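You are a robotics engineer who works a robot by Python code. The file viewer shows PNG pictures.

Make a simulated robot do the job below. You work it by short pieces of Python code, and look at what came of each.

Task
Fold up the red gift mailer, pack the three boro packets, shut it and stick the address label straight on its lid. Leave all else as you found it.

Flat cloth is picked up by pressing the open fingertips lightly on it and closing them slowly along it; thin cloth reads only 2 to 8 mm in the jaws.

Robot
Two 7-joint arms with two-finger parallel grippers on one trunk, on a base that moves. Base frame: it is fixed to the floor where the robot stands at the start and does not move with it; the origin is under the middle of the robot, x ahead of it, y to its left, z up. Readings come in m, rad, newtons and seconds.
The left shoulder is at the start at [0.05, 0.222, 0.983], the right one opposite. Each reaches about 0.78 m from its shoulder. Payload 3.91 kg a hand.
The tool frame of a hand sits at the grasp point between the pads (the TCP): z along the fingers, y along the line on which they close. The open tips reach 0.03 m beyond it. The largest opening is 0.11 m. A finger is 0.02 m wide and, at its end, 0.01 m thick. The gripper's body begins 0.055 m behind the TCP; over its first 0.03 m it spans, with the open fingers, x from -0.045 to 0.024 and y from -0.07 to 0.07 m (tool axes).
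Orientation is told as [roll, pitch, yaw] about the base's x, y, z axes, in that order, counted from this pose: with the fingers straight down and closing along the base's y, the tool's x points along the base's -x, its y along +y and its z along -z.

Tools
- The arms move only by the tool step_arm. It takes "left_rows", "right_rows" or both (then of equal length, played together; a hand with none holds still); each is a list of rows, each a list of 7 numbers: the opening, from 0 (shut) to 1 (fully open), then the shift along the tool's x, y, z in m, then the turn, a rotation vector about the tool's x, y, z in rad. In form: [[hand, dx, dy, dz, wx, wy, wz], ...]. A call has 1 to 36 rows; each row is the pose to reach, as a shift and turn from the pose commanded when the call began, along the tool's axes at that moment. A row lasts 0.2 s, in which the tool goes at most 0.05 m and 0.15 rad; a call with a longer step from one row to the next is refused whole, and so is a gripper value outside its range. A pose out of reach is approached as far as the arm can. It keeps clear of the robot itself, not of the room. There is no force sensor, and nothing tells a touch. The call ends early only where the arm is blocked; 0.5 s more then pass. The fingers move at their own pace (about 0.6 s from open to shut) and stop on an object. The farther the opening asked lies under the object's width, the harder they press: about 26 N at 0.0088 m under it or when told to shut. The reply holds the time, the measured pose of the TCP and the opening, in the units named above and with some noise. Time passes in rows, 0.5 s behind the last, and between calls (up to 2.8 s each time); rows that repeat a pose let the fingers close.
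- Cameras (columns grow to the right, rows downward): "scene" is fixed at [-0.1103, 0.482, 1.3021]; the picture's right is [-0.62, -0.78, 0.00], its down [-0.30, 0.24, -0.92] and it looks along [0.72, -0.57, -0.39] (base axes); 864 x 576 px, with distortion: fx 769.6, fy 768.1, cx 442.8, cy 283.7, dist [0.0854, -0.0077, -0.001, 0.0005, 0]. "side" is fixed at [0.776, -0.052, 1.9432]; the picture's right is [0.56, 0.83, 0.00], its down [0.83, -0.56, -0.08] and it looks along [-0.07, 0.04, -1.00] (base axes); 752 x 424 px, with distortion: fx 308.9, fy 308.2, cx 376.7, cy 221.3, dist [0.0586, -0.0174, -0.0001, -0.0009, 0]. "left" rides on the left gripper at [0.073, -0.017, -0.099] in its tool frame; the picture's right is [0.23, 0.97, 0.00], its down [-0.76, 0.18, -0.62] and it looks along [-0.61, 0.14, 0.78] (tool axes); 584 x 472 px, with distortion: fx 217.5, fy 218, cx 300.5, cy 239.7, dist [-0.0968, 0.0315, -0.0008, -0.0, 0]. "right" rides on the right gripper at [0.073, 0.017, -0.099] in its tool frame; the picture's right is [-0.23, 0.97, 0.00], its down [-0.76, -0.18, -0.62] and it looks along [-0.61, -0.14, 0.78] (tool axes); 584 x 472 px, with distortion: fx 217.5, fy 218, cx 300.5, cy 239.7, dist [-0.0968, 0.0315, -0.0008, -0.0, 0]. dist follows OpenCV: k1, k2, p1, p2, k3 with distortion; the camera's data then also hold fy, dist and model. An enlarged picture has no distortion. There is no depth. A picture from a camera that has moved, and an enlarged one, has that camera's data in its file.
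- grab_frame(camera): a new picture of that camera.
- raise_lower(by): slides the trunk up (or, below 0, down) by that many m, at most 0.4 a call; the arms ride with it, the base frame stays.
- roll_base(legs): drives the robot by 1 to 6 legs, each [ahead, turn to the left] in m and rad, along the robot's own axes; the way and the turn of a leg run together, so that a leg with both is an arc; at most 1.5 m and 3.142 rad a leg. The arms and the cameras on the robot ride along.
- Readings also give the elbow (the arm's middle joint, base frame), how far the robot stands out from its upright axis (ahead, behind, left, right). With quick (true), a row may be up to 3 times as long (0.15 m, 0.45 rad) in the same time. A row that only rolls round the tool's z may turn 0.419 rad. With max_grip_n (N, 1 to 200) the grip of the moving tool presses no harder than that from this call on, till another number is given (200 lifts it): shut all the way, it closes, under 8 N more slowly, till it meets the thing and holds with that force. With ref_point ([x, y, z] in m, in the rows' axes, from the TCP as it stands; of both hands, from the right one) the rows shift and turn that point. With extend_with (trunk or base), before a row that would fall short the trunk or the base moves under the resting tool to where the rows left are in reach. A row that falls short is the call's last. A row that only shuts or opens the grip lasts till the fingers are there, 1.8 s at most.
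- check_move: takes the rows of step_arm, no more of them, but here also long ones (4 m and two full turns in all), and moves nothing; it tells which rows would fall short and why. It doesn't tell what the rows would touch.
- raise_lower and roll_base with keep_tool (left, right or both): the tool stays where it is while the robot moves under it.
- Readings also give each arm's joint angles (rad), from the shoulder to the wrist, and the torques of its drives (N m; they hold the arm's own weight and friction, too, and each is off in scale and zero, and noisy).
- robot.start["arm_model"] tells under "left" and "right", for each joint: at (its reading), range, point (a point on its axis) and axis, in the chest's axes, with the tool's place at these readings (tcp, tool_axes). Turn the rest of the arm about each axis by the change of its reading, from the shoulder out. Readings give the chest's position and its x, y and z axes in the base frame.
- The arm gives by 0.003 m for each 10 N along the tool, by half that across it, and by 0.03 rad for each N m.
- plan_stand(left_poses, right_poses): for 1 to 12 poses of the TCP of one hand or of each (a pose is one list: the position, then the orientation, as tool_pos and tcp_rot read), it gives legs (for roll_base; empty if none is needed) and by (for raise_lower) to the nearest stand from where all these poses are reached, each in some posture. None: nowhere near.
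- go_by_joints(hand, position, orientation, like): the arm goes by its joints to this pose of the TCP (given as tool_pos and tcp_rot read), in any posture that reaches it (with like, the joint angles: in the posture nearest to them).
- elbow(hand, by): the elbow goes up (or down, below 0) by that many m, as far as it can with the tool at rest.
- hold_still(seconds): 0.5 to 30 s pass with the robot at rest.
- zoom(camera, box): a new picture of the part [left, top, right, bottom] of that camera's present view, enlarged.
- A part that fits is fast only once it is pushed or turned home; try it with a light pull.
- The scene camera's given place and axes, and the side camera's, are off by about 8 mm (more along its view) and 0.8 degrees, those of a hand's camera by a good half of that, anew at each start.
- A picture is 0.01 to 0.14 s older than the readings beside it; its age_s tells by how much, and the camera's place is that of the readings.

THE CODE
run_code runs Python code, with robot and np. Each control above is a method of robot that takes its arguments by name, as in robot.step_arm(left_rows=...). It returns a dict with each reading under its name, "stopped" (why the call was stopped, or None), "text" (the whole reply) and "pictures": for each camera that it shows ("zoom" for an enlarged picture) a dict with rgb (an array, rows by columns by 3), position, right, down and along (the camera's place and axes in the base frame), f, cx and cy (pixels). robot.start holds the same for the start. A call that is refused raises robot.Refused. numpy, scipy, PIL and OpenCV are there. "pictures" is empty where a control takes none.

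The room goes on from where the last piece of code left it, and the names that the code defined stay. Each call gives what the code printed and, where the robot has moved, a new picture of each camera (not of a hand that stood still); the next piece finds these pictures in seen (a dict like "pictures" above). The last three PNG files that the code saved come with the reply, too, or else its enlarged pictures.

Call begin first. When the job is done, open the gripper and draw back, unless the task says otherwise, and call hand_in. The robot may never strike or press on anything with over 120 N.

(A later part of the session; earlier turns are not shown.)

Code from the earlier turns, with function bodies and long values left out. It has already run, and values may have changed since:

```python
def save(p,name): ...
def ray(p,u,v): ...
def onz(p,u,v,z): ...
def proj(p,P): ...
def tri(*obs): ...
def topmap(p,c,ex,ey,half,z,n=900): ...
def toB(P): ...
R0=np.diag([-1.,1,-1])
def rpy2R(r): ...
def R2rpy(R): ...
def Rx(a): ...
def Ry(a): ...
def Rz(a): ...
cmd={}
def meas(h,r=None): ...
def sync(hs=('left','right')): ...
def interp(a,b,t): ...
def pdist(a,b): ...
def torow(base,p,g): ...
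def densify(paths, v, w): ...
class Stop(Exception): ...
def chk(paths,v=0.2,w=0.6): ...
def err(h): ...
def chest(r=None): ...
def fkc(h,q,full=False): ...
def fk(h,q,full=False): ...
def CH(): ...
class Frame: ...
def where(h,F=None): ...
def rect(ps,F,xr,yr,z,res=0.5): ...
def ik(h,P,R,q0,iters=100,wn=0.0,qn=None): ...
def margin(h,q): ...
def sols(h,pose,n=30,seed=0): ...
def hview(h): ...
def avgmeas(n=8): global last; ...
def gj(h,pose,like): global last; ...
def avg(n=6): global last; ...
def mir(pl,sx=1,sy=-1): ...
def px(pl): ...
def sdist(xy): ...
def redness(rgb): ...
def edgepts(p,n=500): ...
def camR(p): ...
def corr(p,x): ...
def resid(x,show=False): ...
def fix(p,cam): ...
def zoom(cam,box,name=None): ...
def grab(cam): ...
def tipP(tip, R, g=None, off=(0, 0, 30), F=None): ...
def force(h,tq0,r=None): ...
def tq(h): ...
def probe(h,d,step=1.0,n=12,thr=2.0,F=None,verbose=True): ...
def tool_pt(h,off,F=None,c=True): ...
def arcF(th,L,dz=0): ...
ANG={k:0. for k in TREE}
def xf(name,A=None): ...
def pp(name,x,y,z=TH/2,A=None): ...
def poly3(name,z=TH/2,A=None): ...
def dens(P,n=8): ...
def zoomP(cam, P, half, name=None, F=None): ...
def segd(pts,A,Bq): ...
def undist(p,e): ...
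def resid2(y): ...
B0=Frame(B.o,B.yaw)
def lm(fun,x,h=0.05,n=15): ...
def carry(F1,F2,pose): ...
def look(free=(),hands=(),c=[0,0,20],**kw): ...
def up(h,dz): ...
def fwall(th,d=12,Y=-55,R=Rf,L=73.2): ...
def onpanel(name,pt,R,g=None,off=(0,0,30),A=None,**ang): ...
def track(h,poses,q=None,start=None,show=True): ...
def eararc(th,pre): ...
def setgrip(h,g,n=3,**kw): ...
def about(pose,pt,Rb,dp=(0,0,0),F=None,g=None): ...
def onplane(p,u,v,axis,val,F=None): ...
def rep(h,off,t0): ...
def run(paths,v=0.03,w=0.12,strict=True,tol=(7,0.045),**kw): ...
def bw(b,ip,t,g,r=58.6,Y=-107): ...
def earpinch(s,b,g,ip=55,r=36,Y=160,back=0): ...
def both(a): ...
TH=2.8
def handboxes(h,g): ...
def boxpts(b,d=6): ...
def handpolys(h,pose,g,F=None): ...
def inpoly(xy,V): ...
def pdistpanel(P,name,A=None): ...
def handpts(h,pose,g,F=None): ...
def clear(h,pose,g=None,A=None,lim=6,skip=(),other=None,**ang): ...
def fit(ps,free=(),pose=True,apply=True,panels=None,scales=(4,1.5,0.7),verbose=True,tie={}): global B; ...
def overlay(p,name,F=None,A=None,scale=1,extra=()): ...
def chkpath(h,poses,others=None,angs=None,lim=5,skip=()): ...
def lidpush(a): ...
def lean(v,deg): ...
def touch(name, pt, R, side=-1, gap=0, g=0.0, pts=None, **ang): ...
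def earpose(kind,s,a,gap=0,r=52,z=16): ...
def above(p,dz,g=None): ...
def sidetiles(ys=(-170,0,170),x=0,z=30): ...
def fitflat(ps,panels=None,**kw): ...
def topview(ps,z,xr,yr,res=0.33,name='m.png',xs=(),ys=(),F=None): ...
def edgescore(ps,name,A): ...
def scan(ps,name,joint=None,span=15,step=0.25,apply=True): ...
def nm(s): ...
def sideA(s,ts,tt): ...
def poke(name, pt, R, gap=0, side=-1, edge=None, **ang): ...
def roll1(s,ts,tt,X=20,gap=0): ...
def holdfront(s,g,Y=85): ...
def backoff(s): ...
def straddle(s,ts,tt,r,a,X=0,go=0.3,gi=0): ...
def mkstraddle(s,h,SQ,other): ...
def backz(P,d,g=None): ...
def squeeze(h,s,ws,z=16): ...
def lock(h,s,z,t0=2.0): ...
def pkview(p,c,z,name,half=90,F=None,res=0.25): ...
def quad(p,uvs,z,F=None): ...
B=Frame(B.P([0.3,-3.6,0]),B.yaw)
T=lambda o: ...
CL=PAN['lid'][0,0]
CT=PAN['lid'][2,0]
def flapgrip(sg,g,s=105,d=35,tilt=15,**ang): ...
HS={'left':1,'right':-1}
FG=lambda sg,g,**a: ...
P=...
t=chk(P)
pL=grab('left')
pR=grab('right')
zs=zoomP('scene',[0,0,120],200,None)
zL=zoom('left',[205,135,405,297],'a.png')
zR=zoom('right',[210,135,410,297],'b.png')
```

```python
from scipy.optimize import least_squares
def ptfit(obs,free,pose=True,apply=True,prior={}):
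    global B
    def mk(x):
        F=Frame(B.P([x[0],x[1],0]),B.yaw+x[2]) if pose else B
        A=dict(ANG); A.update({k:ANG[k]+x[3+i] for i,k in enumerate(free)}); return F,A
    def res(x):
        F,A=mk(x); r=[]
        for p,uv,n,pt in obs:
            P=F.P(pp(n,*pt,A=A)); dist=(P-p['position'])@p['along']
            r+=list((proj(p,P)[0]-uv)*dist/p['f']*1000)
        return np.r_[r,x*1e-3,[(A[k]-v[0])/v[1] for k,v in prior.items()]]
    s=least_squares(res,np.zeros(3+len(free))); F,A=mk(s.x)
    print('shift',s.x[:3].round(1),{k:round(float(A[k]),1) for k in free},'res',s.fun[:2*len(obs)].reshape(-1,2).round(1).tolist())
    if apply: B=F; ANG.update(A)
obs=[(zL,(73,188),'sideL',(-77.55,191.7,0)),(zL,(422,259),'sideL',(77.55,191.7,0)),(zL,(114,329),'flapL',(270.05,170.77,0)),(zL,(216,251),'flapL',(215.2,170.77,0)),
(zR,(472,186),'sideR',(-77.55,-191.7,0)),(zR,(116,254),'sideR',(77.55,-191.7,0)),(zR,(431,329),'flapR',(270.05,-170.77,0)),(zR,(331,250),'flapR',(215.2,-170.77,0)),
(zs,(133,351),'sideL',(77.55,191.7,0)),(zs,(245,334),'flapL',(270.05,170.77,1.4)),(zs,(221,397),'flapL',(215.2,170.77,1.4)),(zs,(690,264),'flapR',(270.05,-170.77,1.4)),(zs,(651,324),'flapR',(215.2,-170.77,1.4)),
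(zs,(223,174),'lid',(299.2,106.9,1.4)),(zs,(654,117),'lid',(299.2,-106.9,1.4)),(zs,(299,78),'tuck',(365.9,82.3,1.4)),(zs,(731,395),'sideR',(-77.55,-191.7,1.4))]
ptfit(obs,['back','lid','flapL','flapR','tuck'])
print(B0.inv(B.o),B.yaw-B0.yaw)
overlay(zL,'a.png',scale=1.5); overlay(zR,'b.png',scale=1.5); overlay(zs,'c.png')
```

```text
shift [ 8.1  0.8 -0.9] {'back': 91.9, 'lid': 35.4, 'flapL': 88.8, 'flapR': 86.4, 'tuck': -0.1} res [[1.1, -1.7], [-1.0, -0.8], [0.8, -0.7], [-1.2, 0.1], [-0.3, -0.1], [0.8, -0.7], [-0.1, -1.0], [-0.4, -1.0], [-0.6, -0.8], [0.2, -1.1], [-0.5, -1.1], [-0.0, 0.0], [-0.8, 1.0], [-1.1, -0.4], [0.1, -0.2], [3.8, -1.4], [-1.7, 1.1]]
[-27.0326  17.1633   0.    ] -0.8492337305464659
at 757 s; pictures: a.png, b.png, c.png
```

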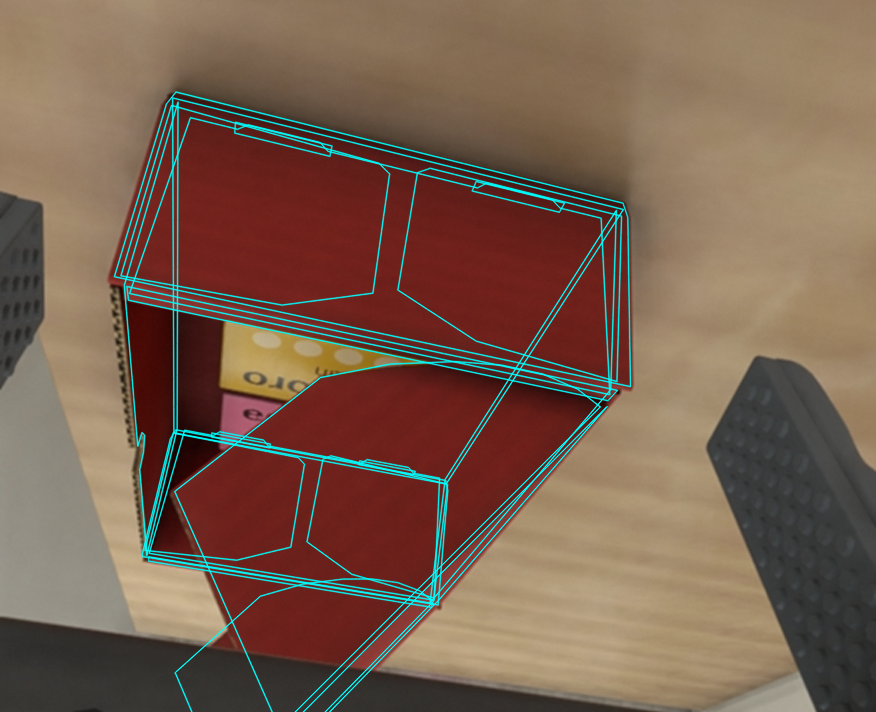

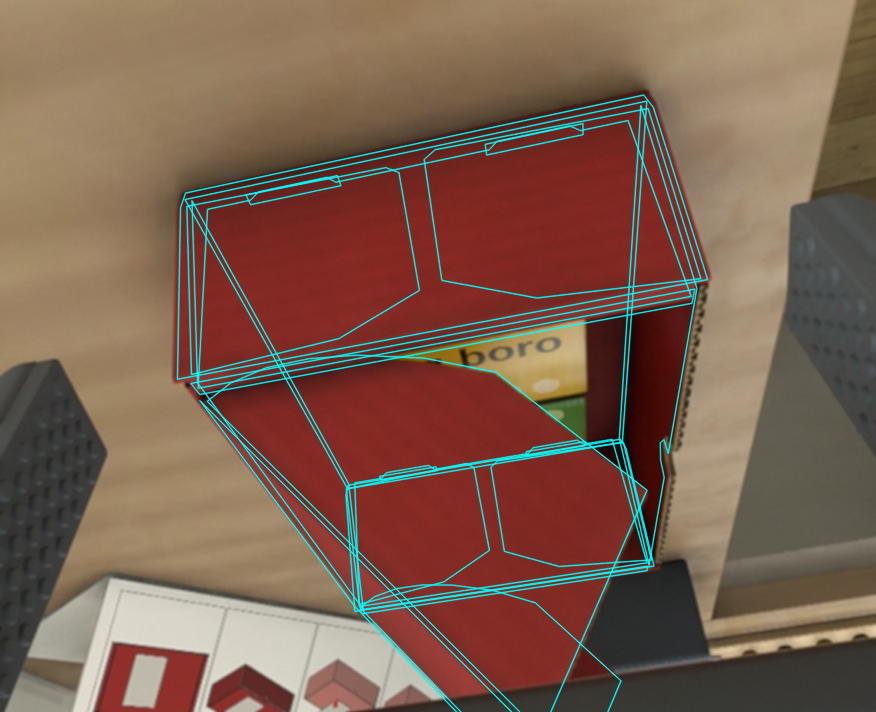

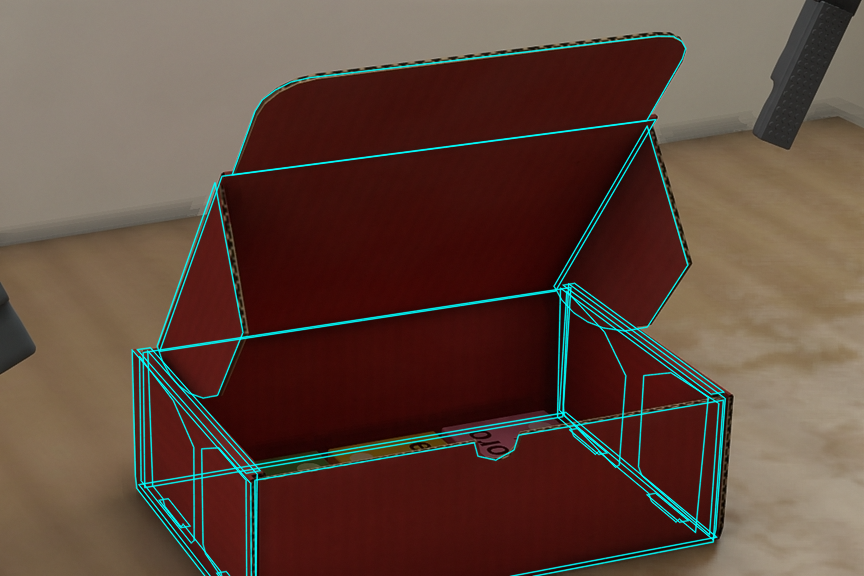

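```python
last=robot.roll_base(legs=[[0.095,0.0]]); print(last['stopped'],B0.inv(last['chest position'])); sync(['left','right'])
Rb=Ry(8)@Rx(-25)@Rz(180)@R0
print(Rb.round(2))
blk=poke('back',[76.6+57,-10],Rb,gap=0.5)
print(B.inv(blk[0]),clear('left',blk,lim=12))
def shiftB(p,d,g=None): return (p[0]+B.R@np.array(d,float)/1000,p[1],p[2] if g is None else g)
pl=[B.pose([110,170,180],Rx(-25)@Rz(-135)@R0,0.0),shiftB(blk,[12,60,70]),shiftB(blk,[10,0,10]),blk]
chkpath('left',pl,lim=8); print(chk({'left':pl})); track('left',pl)
def tuckpinch(g,a=42,Y=-80,**ang):
    R=np.c_[[1,0,0],np.cross([0,1,0],[1,0,0]),[0,1,0]].astype(float)
    return onpanel('tuck',[CT+a,Y,TH/2],R,g,**ang)
for th in (0,30,60,80,90,95,98):
    p_=tuckpinch(0.03,tuck=th); print(th,B.inv(p_[0]).round(0),[c for c in clear('right',p_,other=blk,tuck=th) if c[1]!='tuck'])
pr=[B.pose([20,-230,210],Rz(90)@Ry(-60)@R0,0.3),backz(tuckpinch(0.3),45)]+[tuckpinch(0.03,tuck=th) for th in (0,30,60,95)]
track('right',pr)
```

```text
None [-429.9859   -2.5765  466.8622]
[[ 0.99  0.06 -0.13]
 [-0.   -0.91 -0.42]
 [-0.14  0.42 -0.9 ]]
[90.9627 -0.6575 85.5934] [('tipp', 'back', 1.2), ('tipp', 'lid', 4.1), ('finp', 'back', 11.4), ('finp', 'lid', 10.0), ('tipm', 'back', 0.4), ('tipm', 'lid', 4.2), ('finm', 'back', 5.8), ('finm', 'lid', 5.5)]
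3 {('tipp', 'back'): 1.2, ('tipp', 'lid'): 4.1, ('tipm', 'back'): 0.4, ('tipm', 'lid'): 4.2, ('finm', 'back'): 5.8, ('finm', 'lid'): 5.5}
every row is in reach
True [ 1.44  0.76 -1.75  1.35  1.95 -1.07 -1.92] m 0.81 elbow [-129.  390.  434.]
True [ 1.36  0.47 -1.7   1.21  1.92 -1.12 -2.52] m 0.49 elbow [-88. 315. 407.]
True [ 1.25  0.26 -1.72  1.    1.89 -1.03 -2.53] m 0.47 elbow [-78. 256. 371.]
True [ 1.23  0.27 -1.74  1.04  1.88 -1.   -2.51] m 0.49 elbow [-81. 261. 367.]
0 [ -41. -110.  227.] []
30 [ -55. -110.  210.] []
60 [ -58. -110.  188.] []
80 [ -53. -110.  174.] []
90 [ -49. -110.  168.] [('tipm', 'flapR', 5.9), ('finm', 'flapR', 1.2)]
95 [ -47. -110.  165.] [('tipm', 'flapR', 3.0), ('finm', 'flapR', -0.6)]
98 [ -46. -110.  164.] [('tipm', 'flapR', 1.2), ('finm', 'flapR', -0.6)]
True [ 1.17  1.16 -1.59  1.63  2.56 -0.95 -1.67] m 0.31 elbow [-221. -511.  413.]
True [ 0.48  1.06 -1.01  1.76  2.82 -0.95  0.52] m 0.04 elbow [-265. -497.  328.]
True [ 0.51  0.96 -1.05  1.8   2.75 -0.83  0.57] m 0.11 elbow [-250. -481.  311.]
True [ 0.37  0.93 -0.93  1.8   2.66 -0.86  0.06] m 0.21 elbow [-268. -476.  293.]
True [ 0.26  0.86 -0.82  1.74  2.55 -0.92 -0.44] m 0.31 elbow [-282. -462.  271.]
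True [ 0.2   0.74 -0.7   1.63  2.43 -1.02 -1.01] m 0.44 elbow [-287. -438.  246.]
at 758 s; pictures: scene, right, left, side
```

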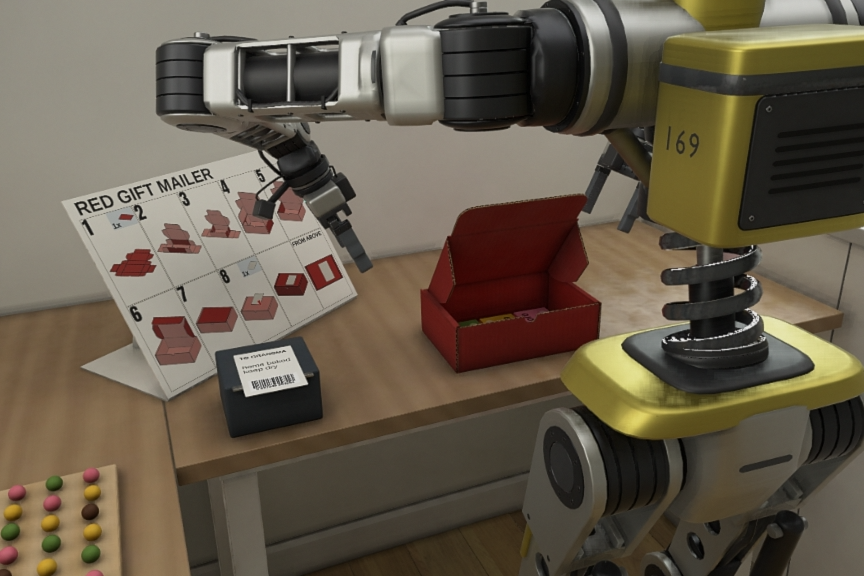

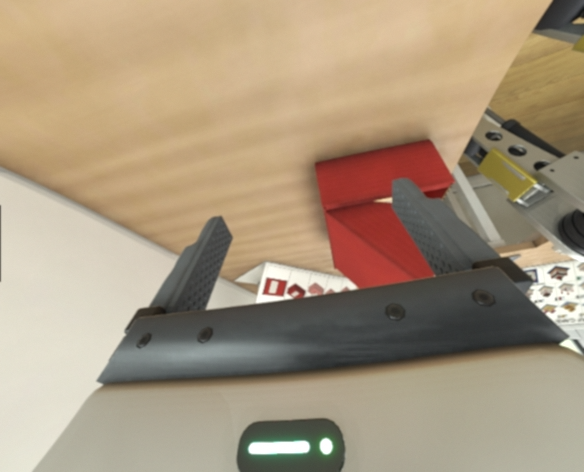

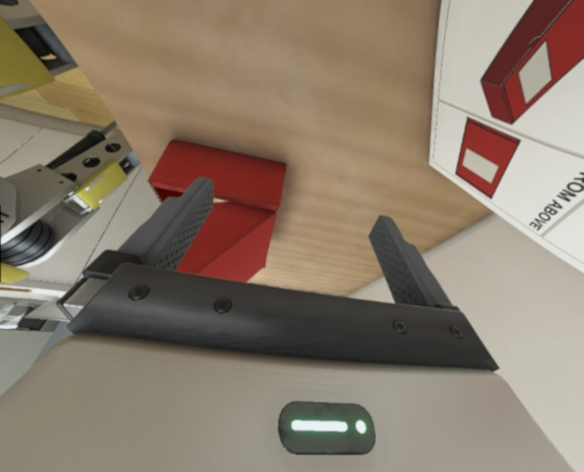

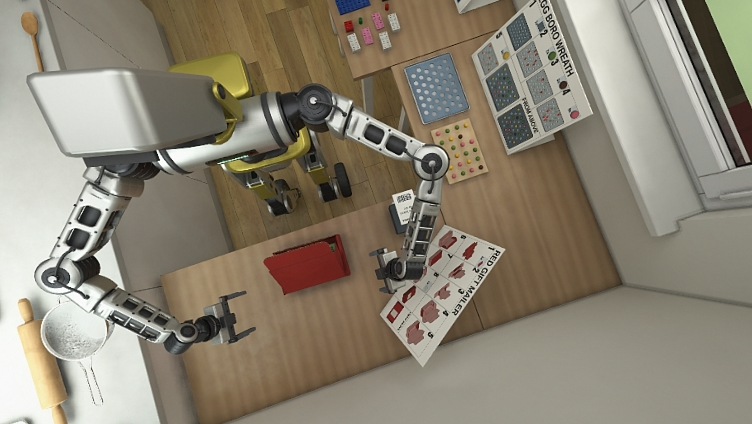

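```python
def tuckpinch(g,a=44,Y=-84,tilt=0,**ang):
    t=np.radians(tilt); z=np.array([-np.sin(t),np.cos(t),0]); x=np.array([np.cos(t),np.sin(t),0])
    return onpanel('tuck',[CT+a,Y,TH/2],np.c_[x,np.cross(z,x),z],g,**ang)
for tilt in (0,15,30):
    print('tilt',tilt)
    for th in (90,95,98):
        p_=tuckpinch(0.03,tilt=tilt,tuck=th); print(th,[c for c in clear('right',p_,other=blk,tuck=th) if c[1]!='tuck'])
    pr=[B.pose([0,-230,230],Rz(70)@Ry(-50)@R0,0.3),backz(tuckpinch(0.3,tilt=tilt),45)]+[tuckpinch(0.03,tilt=tilt,tuck=th) for th in (0,30,60,95)]
    print(chk({'right':pr})); track('right',pr)
```

```text
tilt 0
90 [('finm', 'flapR', 2.5)]
95 [('tipm', 'flapR', 3.5), ('finm', 'flapR', 1.3)]
98 [('tipm', 'flapR', 1.6), ('finm', 'flapR', 0.7)]
every row is in reach
True [ 1.39  1.35 -1.78  2.03  2.1  -0.57 -0.99] m 0.48 elbow [-266. -533.  448.]
True [ 0.43  1.05 -0.94  1.77  2.78 -0.97  0.55] m 0.08 elbow [-271. -497.  325.]
True [ 0.46  0.96 -0.99  1.81  2.71 -0.85  0.6 ] m 0.15 elbow [-256. -481.  308.]
True [ 0.32  0.92 -0.87  1.81  2.62 -0.88  0.09] m 0.25 elbow [-275. -475.  289.]
True [ 0.22  0.84 -0.76  1.75  2.51 -0.94 -0.41] m 0.35 elbow [-289. -460.  267.]
True [ 0.17  0.72 -0.65  1.63  2.39 -1.05 -0.99] m 0.48 elbow [-294. -434.  241.]
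tilt 15
90 [('finm', 'flapR', 5.2)]
95 [('tipm', 'flapR', 5.0), ('finm', 'flapR', 2.2)]
98 [('tipm', 'flapR', 2.9), ('finm', 'flapR', 0.1)]
every row is in reach
True [ 1.39  1.35 -1.78  2.03  2.1  -0.57 -0.99] m 0.48 elbow [-266. -533.  448.]
True [ 0.6   1.27 -1.15  2.06  2.76 -0.58  0.63] m 0.1 elbow [-281. -525.  384.]
True [ 0.66  1.13 -1.22  2.05  2.64 -0.47  0.74] m 0.22 elbow [-255. -508.  358.]
True [ 0.26  1.07 -0.92  2.04  2.69 -0.47  0.02] m 0.17 elbow [-296. -500.  317.]
True [ 0.01  0.88 -0.68  1.9   2.64 -0.65 -0.59] m 0.22 elbow [-332. -468.  267.]
True [-0.02  0.63 -0.54  1.63  2.54 -0.99 -1.19] m 0.33 elbow [-336. -415.  221.]
tilt 30
90 []
95 [('finm', 'flapR', 3.2)]
98 [('tipm', 'flapR', 4.0), ('finm', 'flapR', 0.4)]
every row is in reach
True [ 1.39  1.35 -1.78  2.03  2.1  -0.57 -0.99] m 0.48 elbow [-266. -533.  448.]
True [ 1.51  1.35 -2.08  2.32  2.6  -0.16  0.91] m 0.2 elbow [-267. -533.  452.]
True [ 1.43  1.17 -2.04  2.26  2.65 -0.02  0.88] m 0.21 elbow [-217. -513.  439.]
True [ 0.1   1.09 -0.84  2.25  2.06 -0.08  0.58] m 0.26 elbow [-320. -504.  318.]
True [-0.39  0.5  -0.25  2.02  2.13 -0.64 -0.33] m 0.49 elbow [-432. -386.  216.]
True [-0.25  0.21 -0.12  1.6   2.25 -1.17 -1.11] m 0.61 elbow [-402. -308.  179.]
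at 758 s; pictures: scene, side
```

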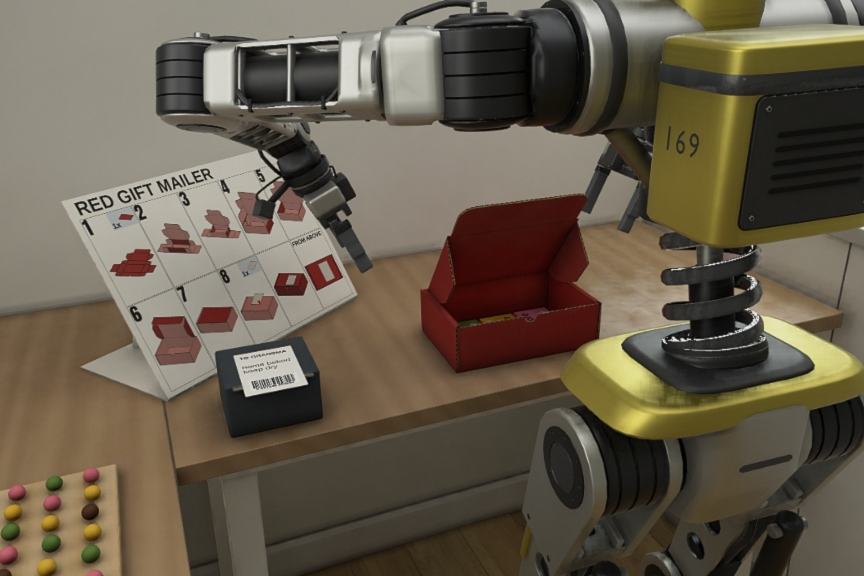

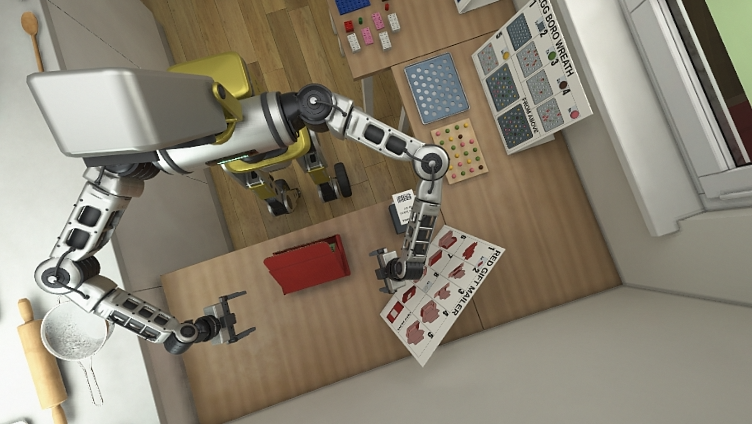

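```python
TP=lambda g,**a: tuckpinch(g,a=44,Y=-81,tilt=8,**a)
setgrip('left',0.0,4); assert last['left_width']<0.004
pr=[B.pose([0,-240,230],Rz(70)@Ry(-50)@R0,0.3),backz(TP(0.3),50)]
chkpath('right',pr,lim=8); t=chk({'right':pr}); print(t); assert t.startswith('every')
run({'right':pr},v=0.03,w=0.11)
run({'left':pl[:2]},v=0.03); run({'left':pl[2:3]},v=0.015)
print(where('left'),where('right')); print(last['right_joint angles'])
pL=grab('left'); pR=grab('right')
overlay(pL,'a.png',scale=2); overlay(pR,'b.png',scale=2)
```

```text
every row is in reach
(array([100.5,  -0.2,  96.5]), array([ 24.9,  -8. , 180. ]), 0.0003) (array([ -48.3, -159.9,  240.2]), array([ 79.7,  51.8, -13. ]), 0.0325)
[0.62, 1.204, -1.178, 1.932, 2.88, -0.745, 0.51]
at 772 s; pictures: scene, right, left, side, a.png, b.png
```

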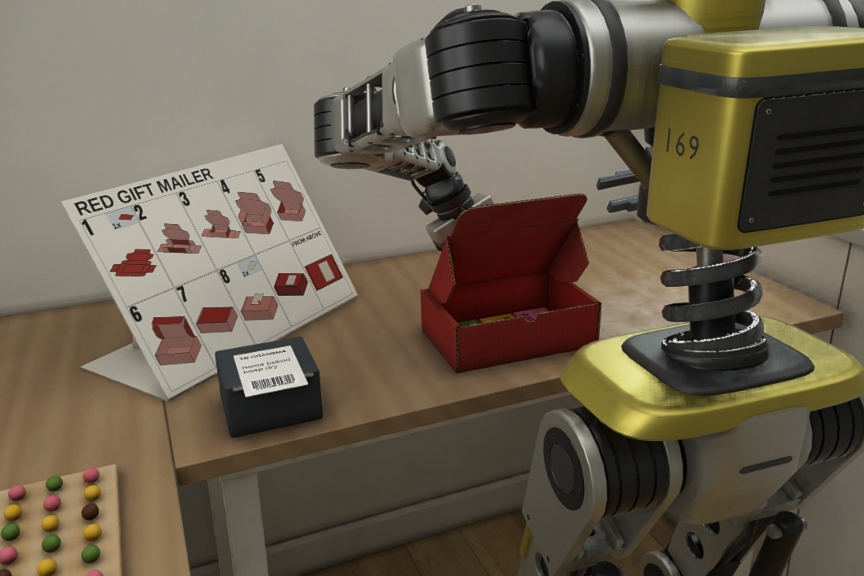

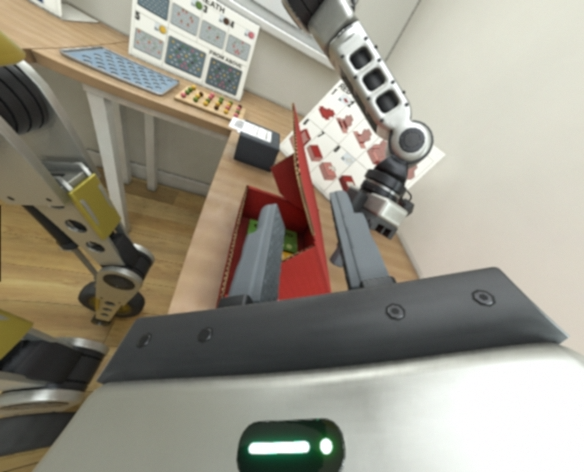

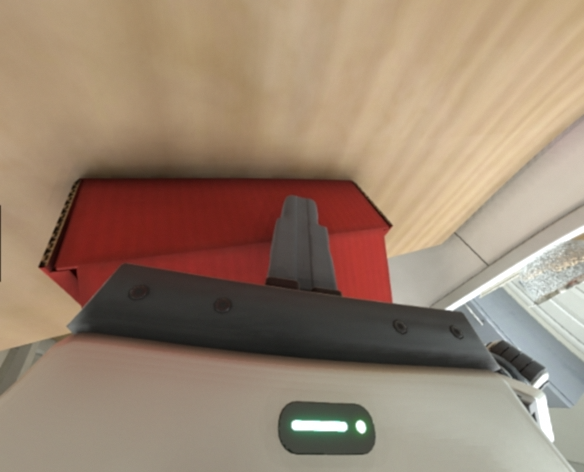

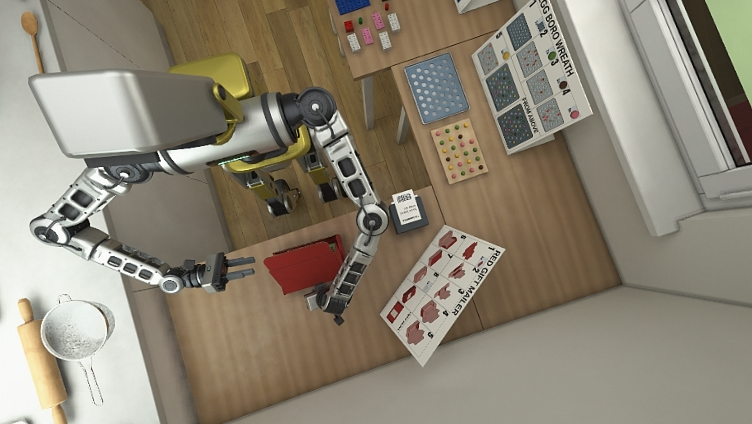

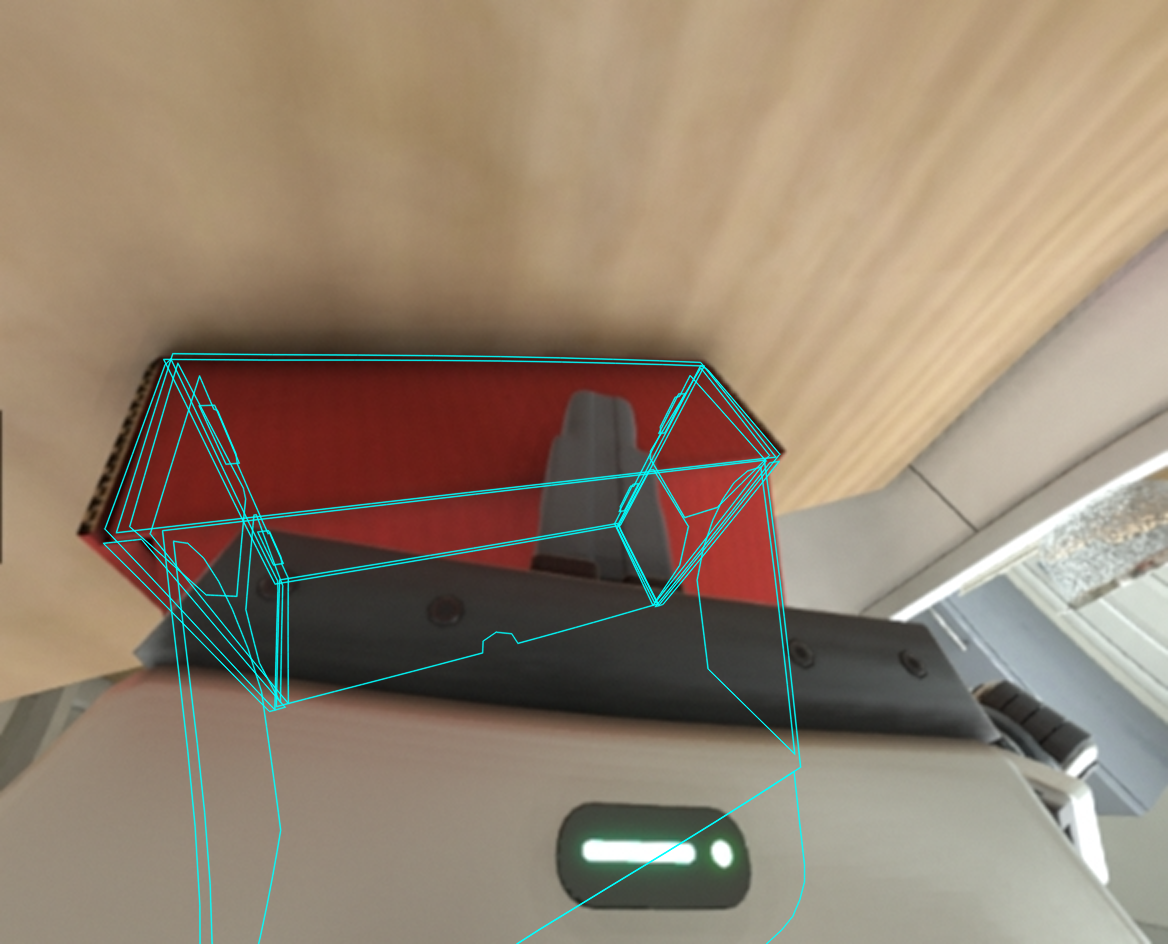

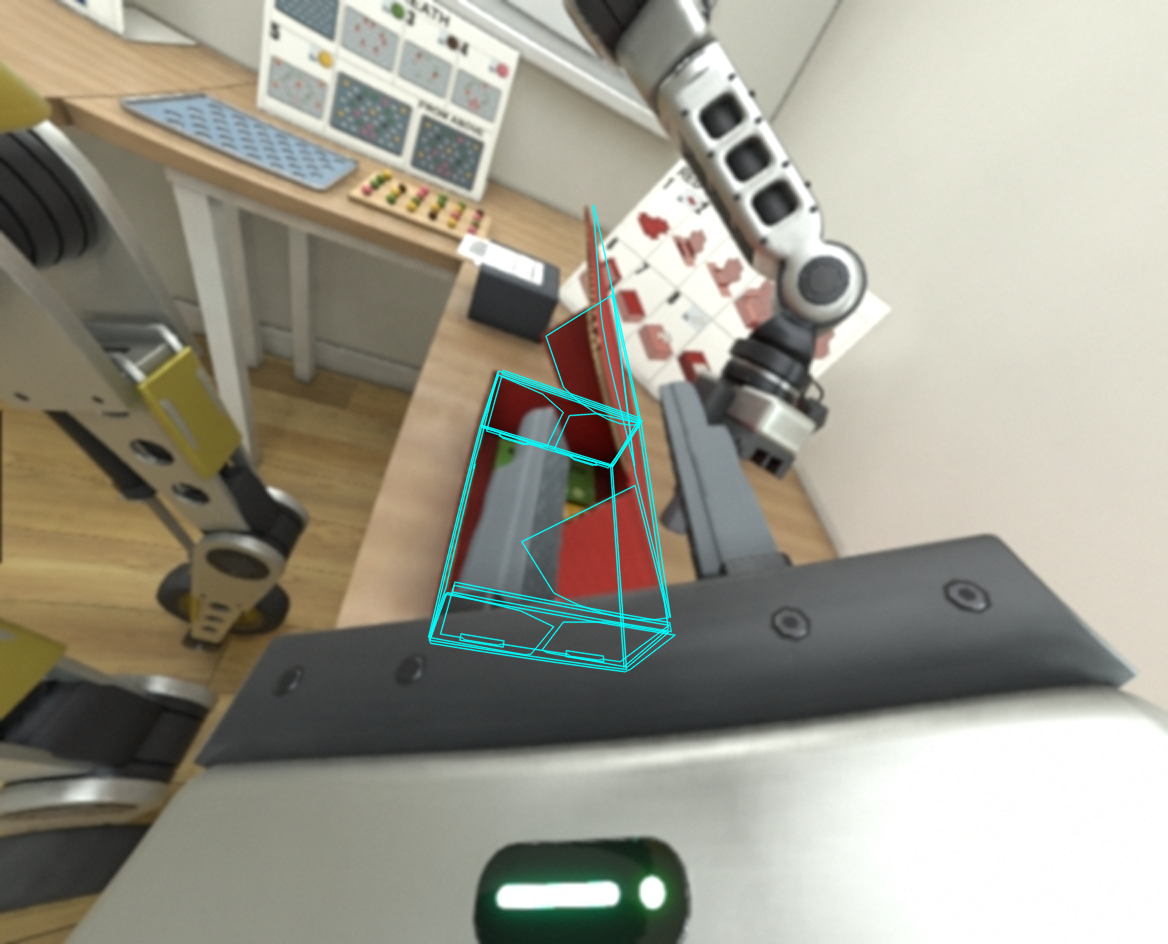

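```python
zL2=zoom('left',[20,130,420,330],'a.png'); zR2=zoom('right',[200,90,400,320],'b.png')
zt=zoomP('side',[0,0,80],220,None); topview(zt,76.5,(-130,130),(-170,170),res=0.4,name='c.png',xs=(-77.55,77.55),ys=(-119.4,119.4));
```

```text
at 772 s; pictures: a.png, b.png, c.png
```

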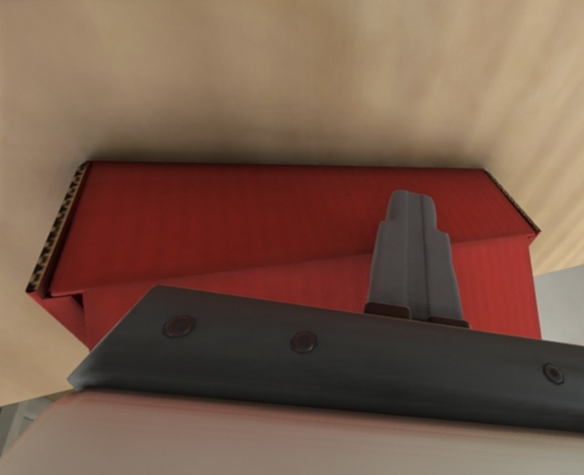

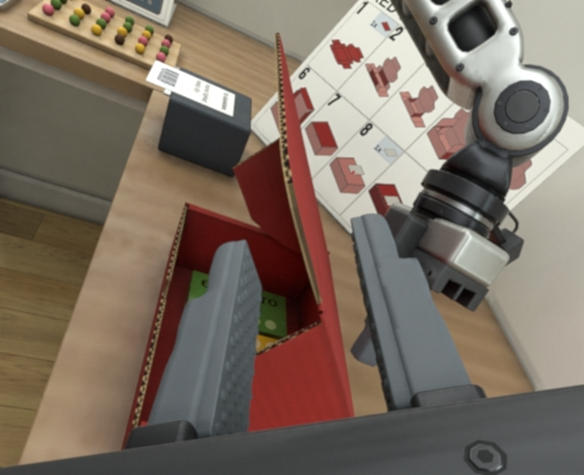

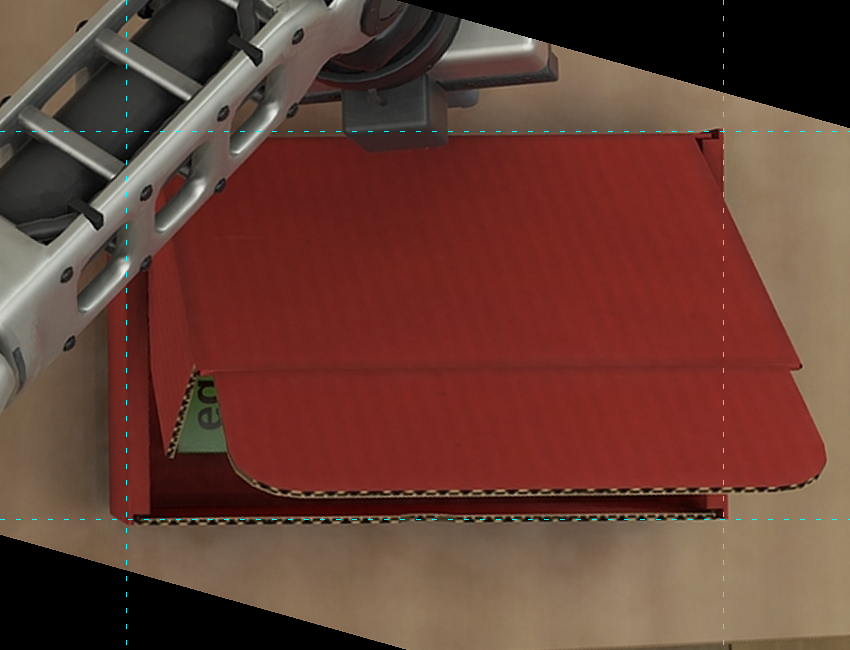

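```python
def tv(u,v,p=None,z=76.5,x1=130,y1=170,res=0.4): return tuple(proj(p or zt,B.P([x1-v*res,y1-u*res,z]))[0])
obsT=[(zt,tv(133,520),'front',(-149.75,115.4,1.4)),(zt,tv(720,515),'front',(-149.75,-115.4,1.4)),(zt,tv(724,129),'sideR',(77.55,-191.7,0)),(zt,tv(801,367),'lid',(299.2,-106.9,0)),(zt,tv(198,372),'lid',(299.2,106.9,0))]
obs2=[(zR2,(321,314),'lid',(299.2,-106.9,1.4)),(zR2,(278,34),'tuck',(365.9,82.3,1.4)),(zR2,(235,170),'flapL',(270.05,170.77,1.4)),(zL2,(26,291),'sideL',(77.55,191.7,0)),(zL2,(541,232),'sideR',(77.55,-191.7,0)),(zL2,(81,290),'lid',(CL,106.9,0))]
ptfit(obs[:15]+obsT*2+obs2,['back','lid','flapL','flapR','tuck','front'])
blk=poke('back',[76.6+57,-10],Rb,gap=0.3)
run({'left':[blk]},v=0.005)
pr=[backz(TP(0.3),20),TP(0.3)]; t=chk({'right':pr+[TP(0.0,tuck=th) for th in (30,60,91)]}); print(t); assert t.startswith('every')
run({'right':pr},v=0.012)
print(where('left'),where('right'))
zR2=zoom('right',[200,90,400,320],None); overlay(zR2,'b.png',scale=1.5)
```

```text
shift [ 0.3 -0.4  0.4] {'back': 91.9, 'lid': 35.7, 'flapL': 88.8, 'flapR': 86.7, 'tuck': 1.1, 'front': 89.3} res [[0.8, -1.3], [-1.3, -0.9], [0.2, -1.2], [-1.6, -0.2], [-1.3, -0.4], [-0.2, -0.5], [-0.9, -1.7], [-1.3, -1.3], [-0.6, -0.6], [1.1, -0.2], [0.2, -0.5], [-0.1, 0.5], [-1.2, 1.1], [-0.3, 0.4], [0.3, 0.2], [-1.9, 0.9], [2.3, -0.9], [0.8, -0.1], [1.3, -0.2], [-0.6, 0.9], [-1.9, 0.9], [2.3, -0.9], [0.8, -0.1], [1.3, -0.2], [-0.6, 0.9], [0.9, -3.6], [-0.1, -0.4], [1.0, -2.0], [2.1, -0.6], [-1.0, -0.6], [2.8, -0.5]]
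every row is in reach
(array([90.7, -0.1, 86.2]), array([  24.9,   -8.1, -180. ]), 0.0003) (array([ -46.8, -110.2,  232. ]), array([ 80.4,  50.5, -12.2]), 0.0325)
at 775 s; pictures: scene, right, left, side, b.png
```

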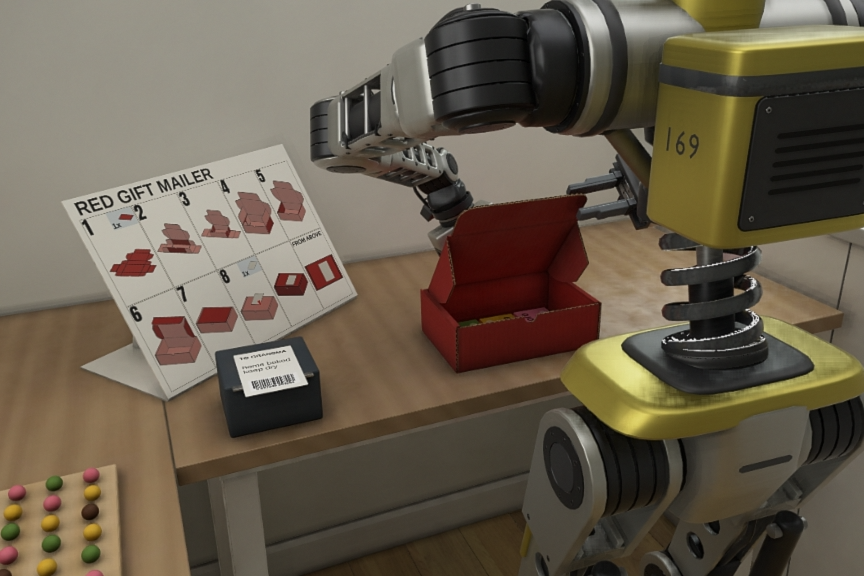

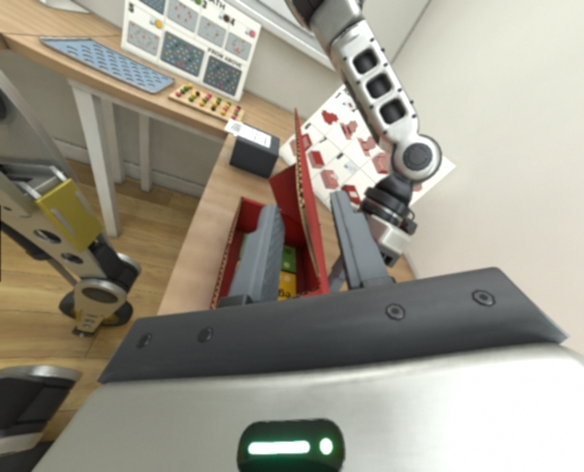

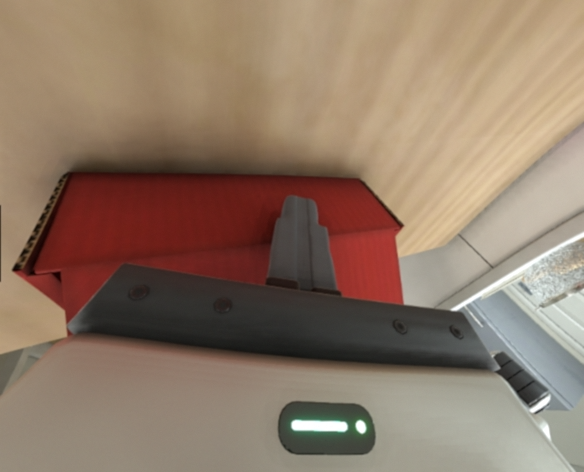

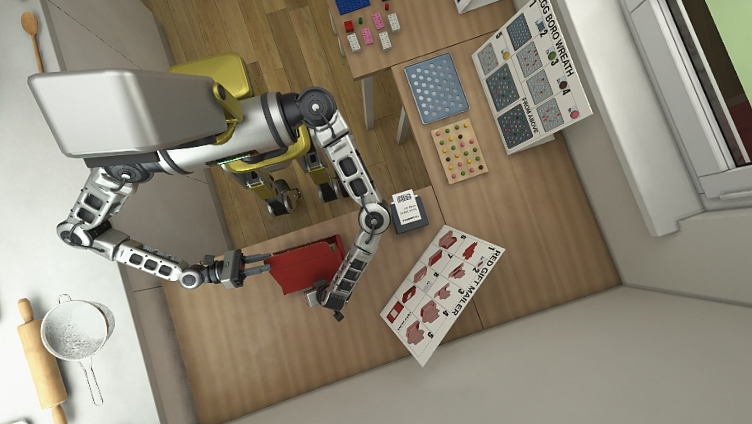

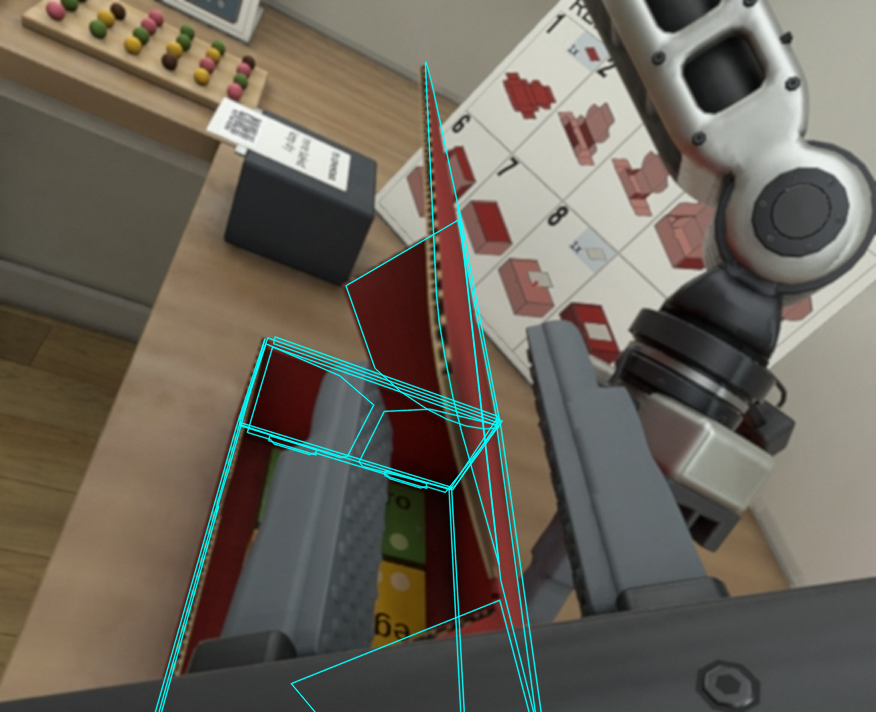

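```python
run({'right':[TP(g) for g in (0.2,0.1,0,0,0)]}); print(where('right'))
T0={h:tq(h) for h in HS}
run({'right':[TP(0.0,tuck=th) for th in (8,16,24,32,40,50)]},v=0.02,w=0.08)
print(where('right'),[force(h,T0[h]).round(1) for h in HS])
ANG['tuck']=50; overlay(zoomP('scene',[0,0,120],200),'a.png')
```

```text
(array([ -46.8, -110.1,  231.9]), array([ 80.4,  50.8, -12.2]), 0.0019)
(array([ -63.8, -110.2,  195.7]), array([89.8,  2.6, -7.6]), 0.0019) [array([ 1.9,  0.1, -0. ]), array([-1.5, -3.9,  1.1])]
at 779 s; pictures: scene, right, side, a.png
```

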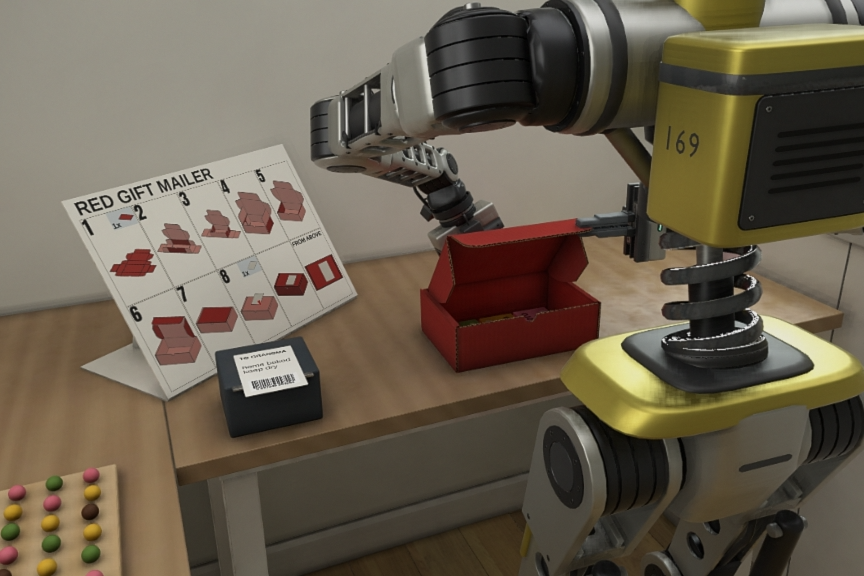

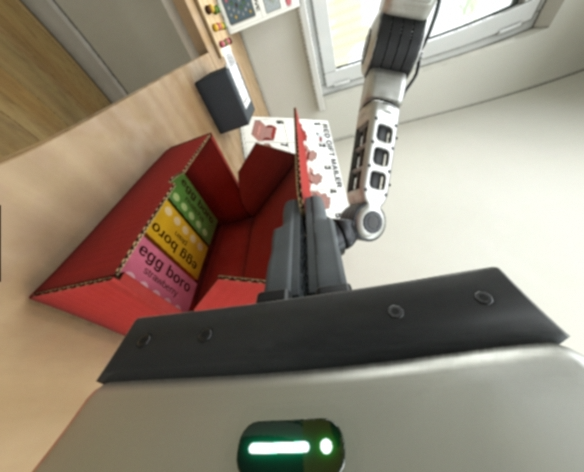

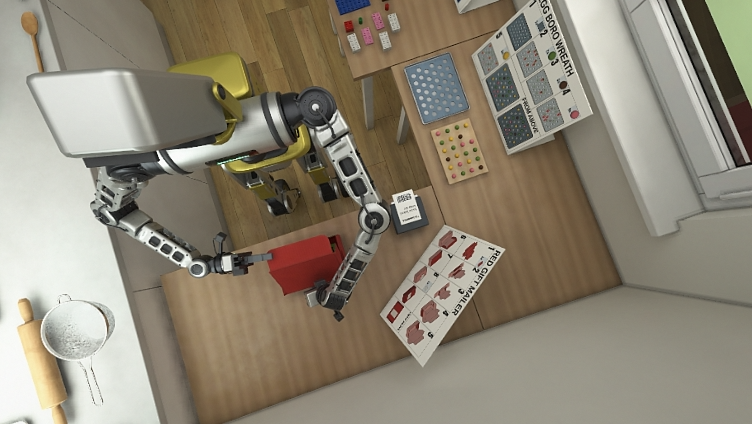

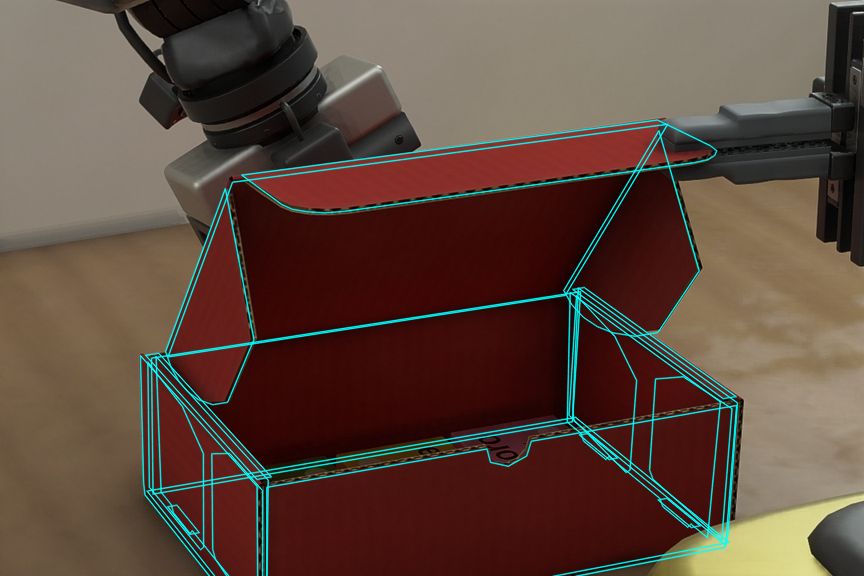

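```python
run({'right':[TP(0.0,tuck=th) for th in (58,66,74,82,88,93)]},v=0.02,w=0.08)
print(where('right'),[force(h,T0[h]).round(1) for h in HS])
ANG['tuck']=93; overlay(zoomP('scene',[0,0,120],200),'a.png'); save(grab('right'),'b.png')
run({'right':[TP(0.0,tuck=th) for th in (85,76,68,60)]},v=0.02,w=0.08)
run({'right':[TP(g,tuck=60) for g in (0.05,0.1,0.2,0.25,0.25)]})
pr=[backz(TP(0.25,tuck=60),45)]; t=chk({'right':pr}); print(t); assert t.startswith('every')
run({'right':pr},v=0.015)
ANG['tuck']=58; zs=zoomP('scene',[0,0,120],200); overlay(zs,'c.png')
```

```text
(array([ -53.4, -110.4,  162.2]), array([ 96.8, -39.8, -10.1]), 0.0019) [array([ 1.3, -0.1, -0.2]), array([-1.4, -6.5, -1. ])]
every row is in reach
at 786 s; pictures: scene, right, side, a.png, b.png, c.png
```

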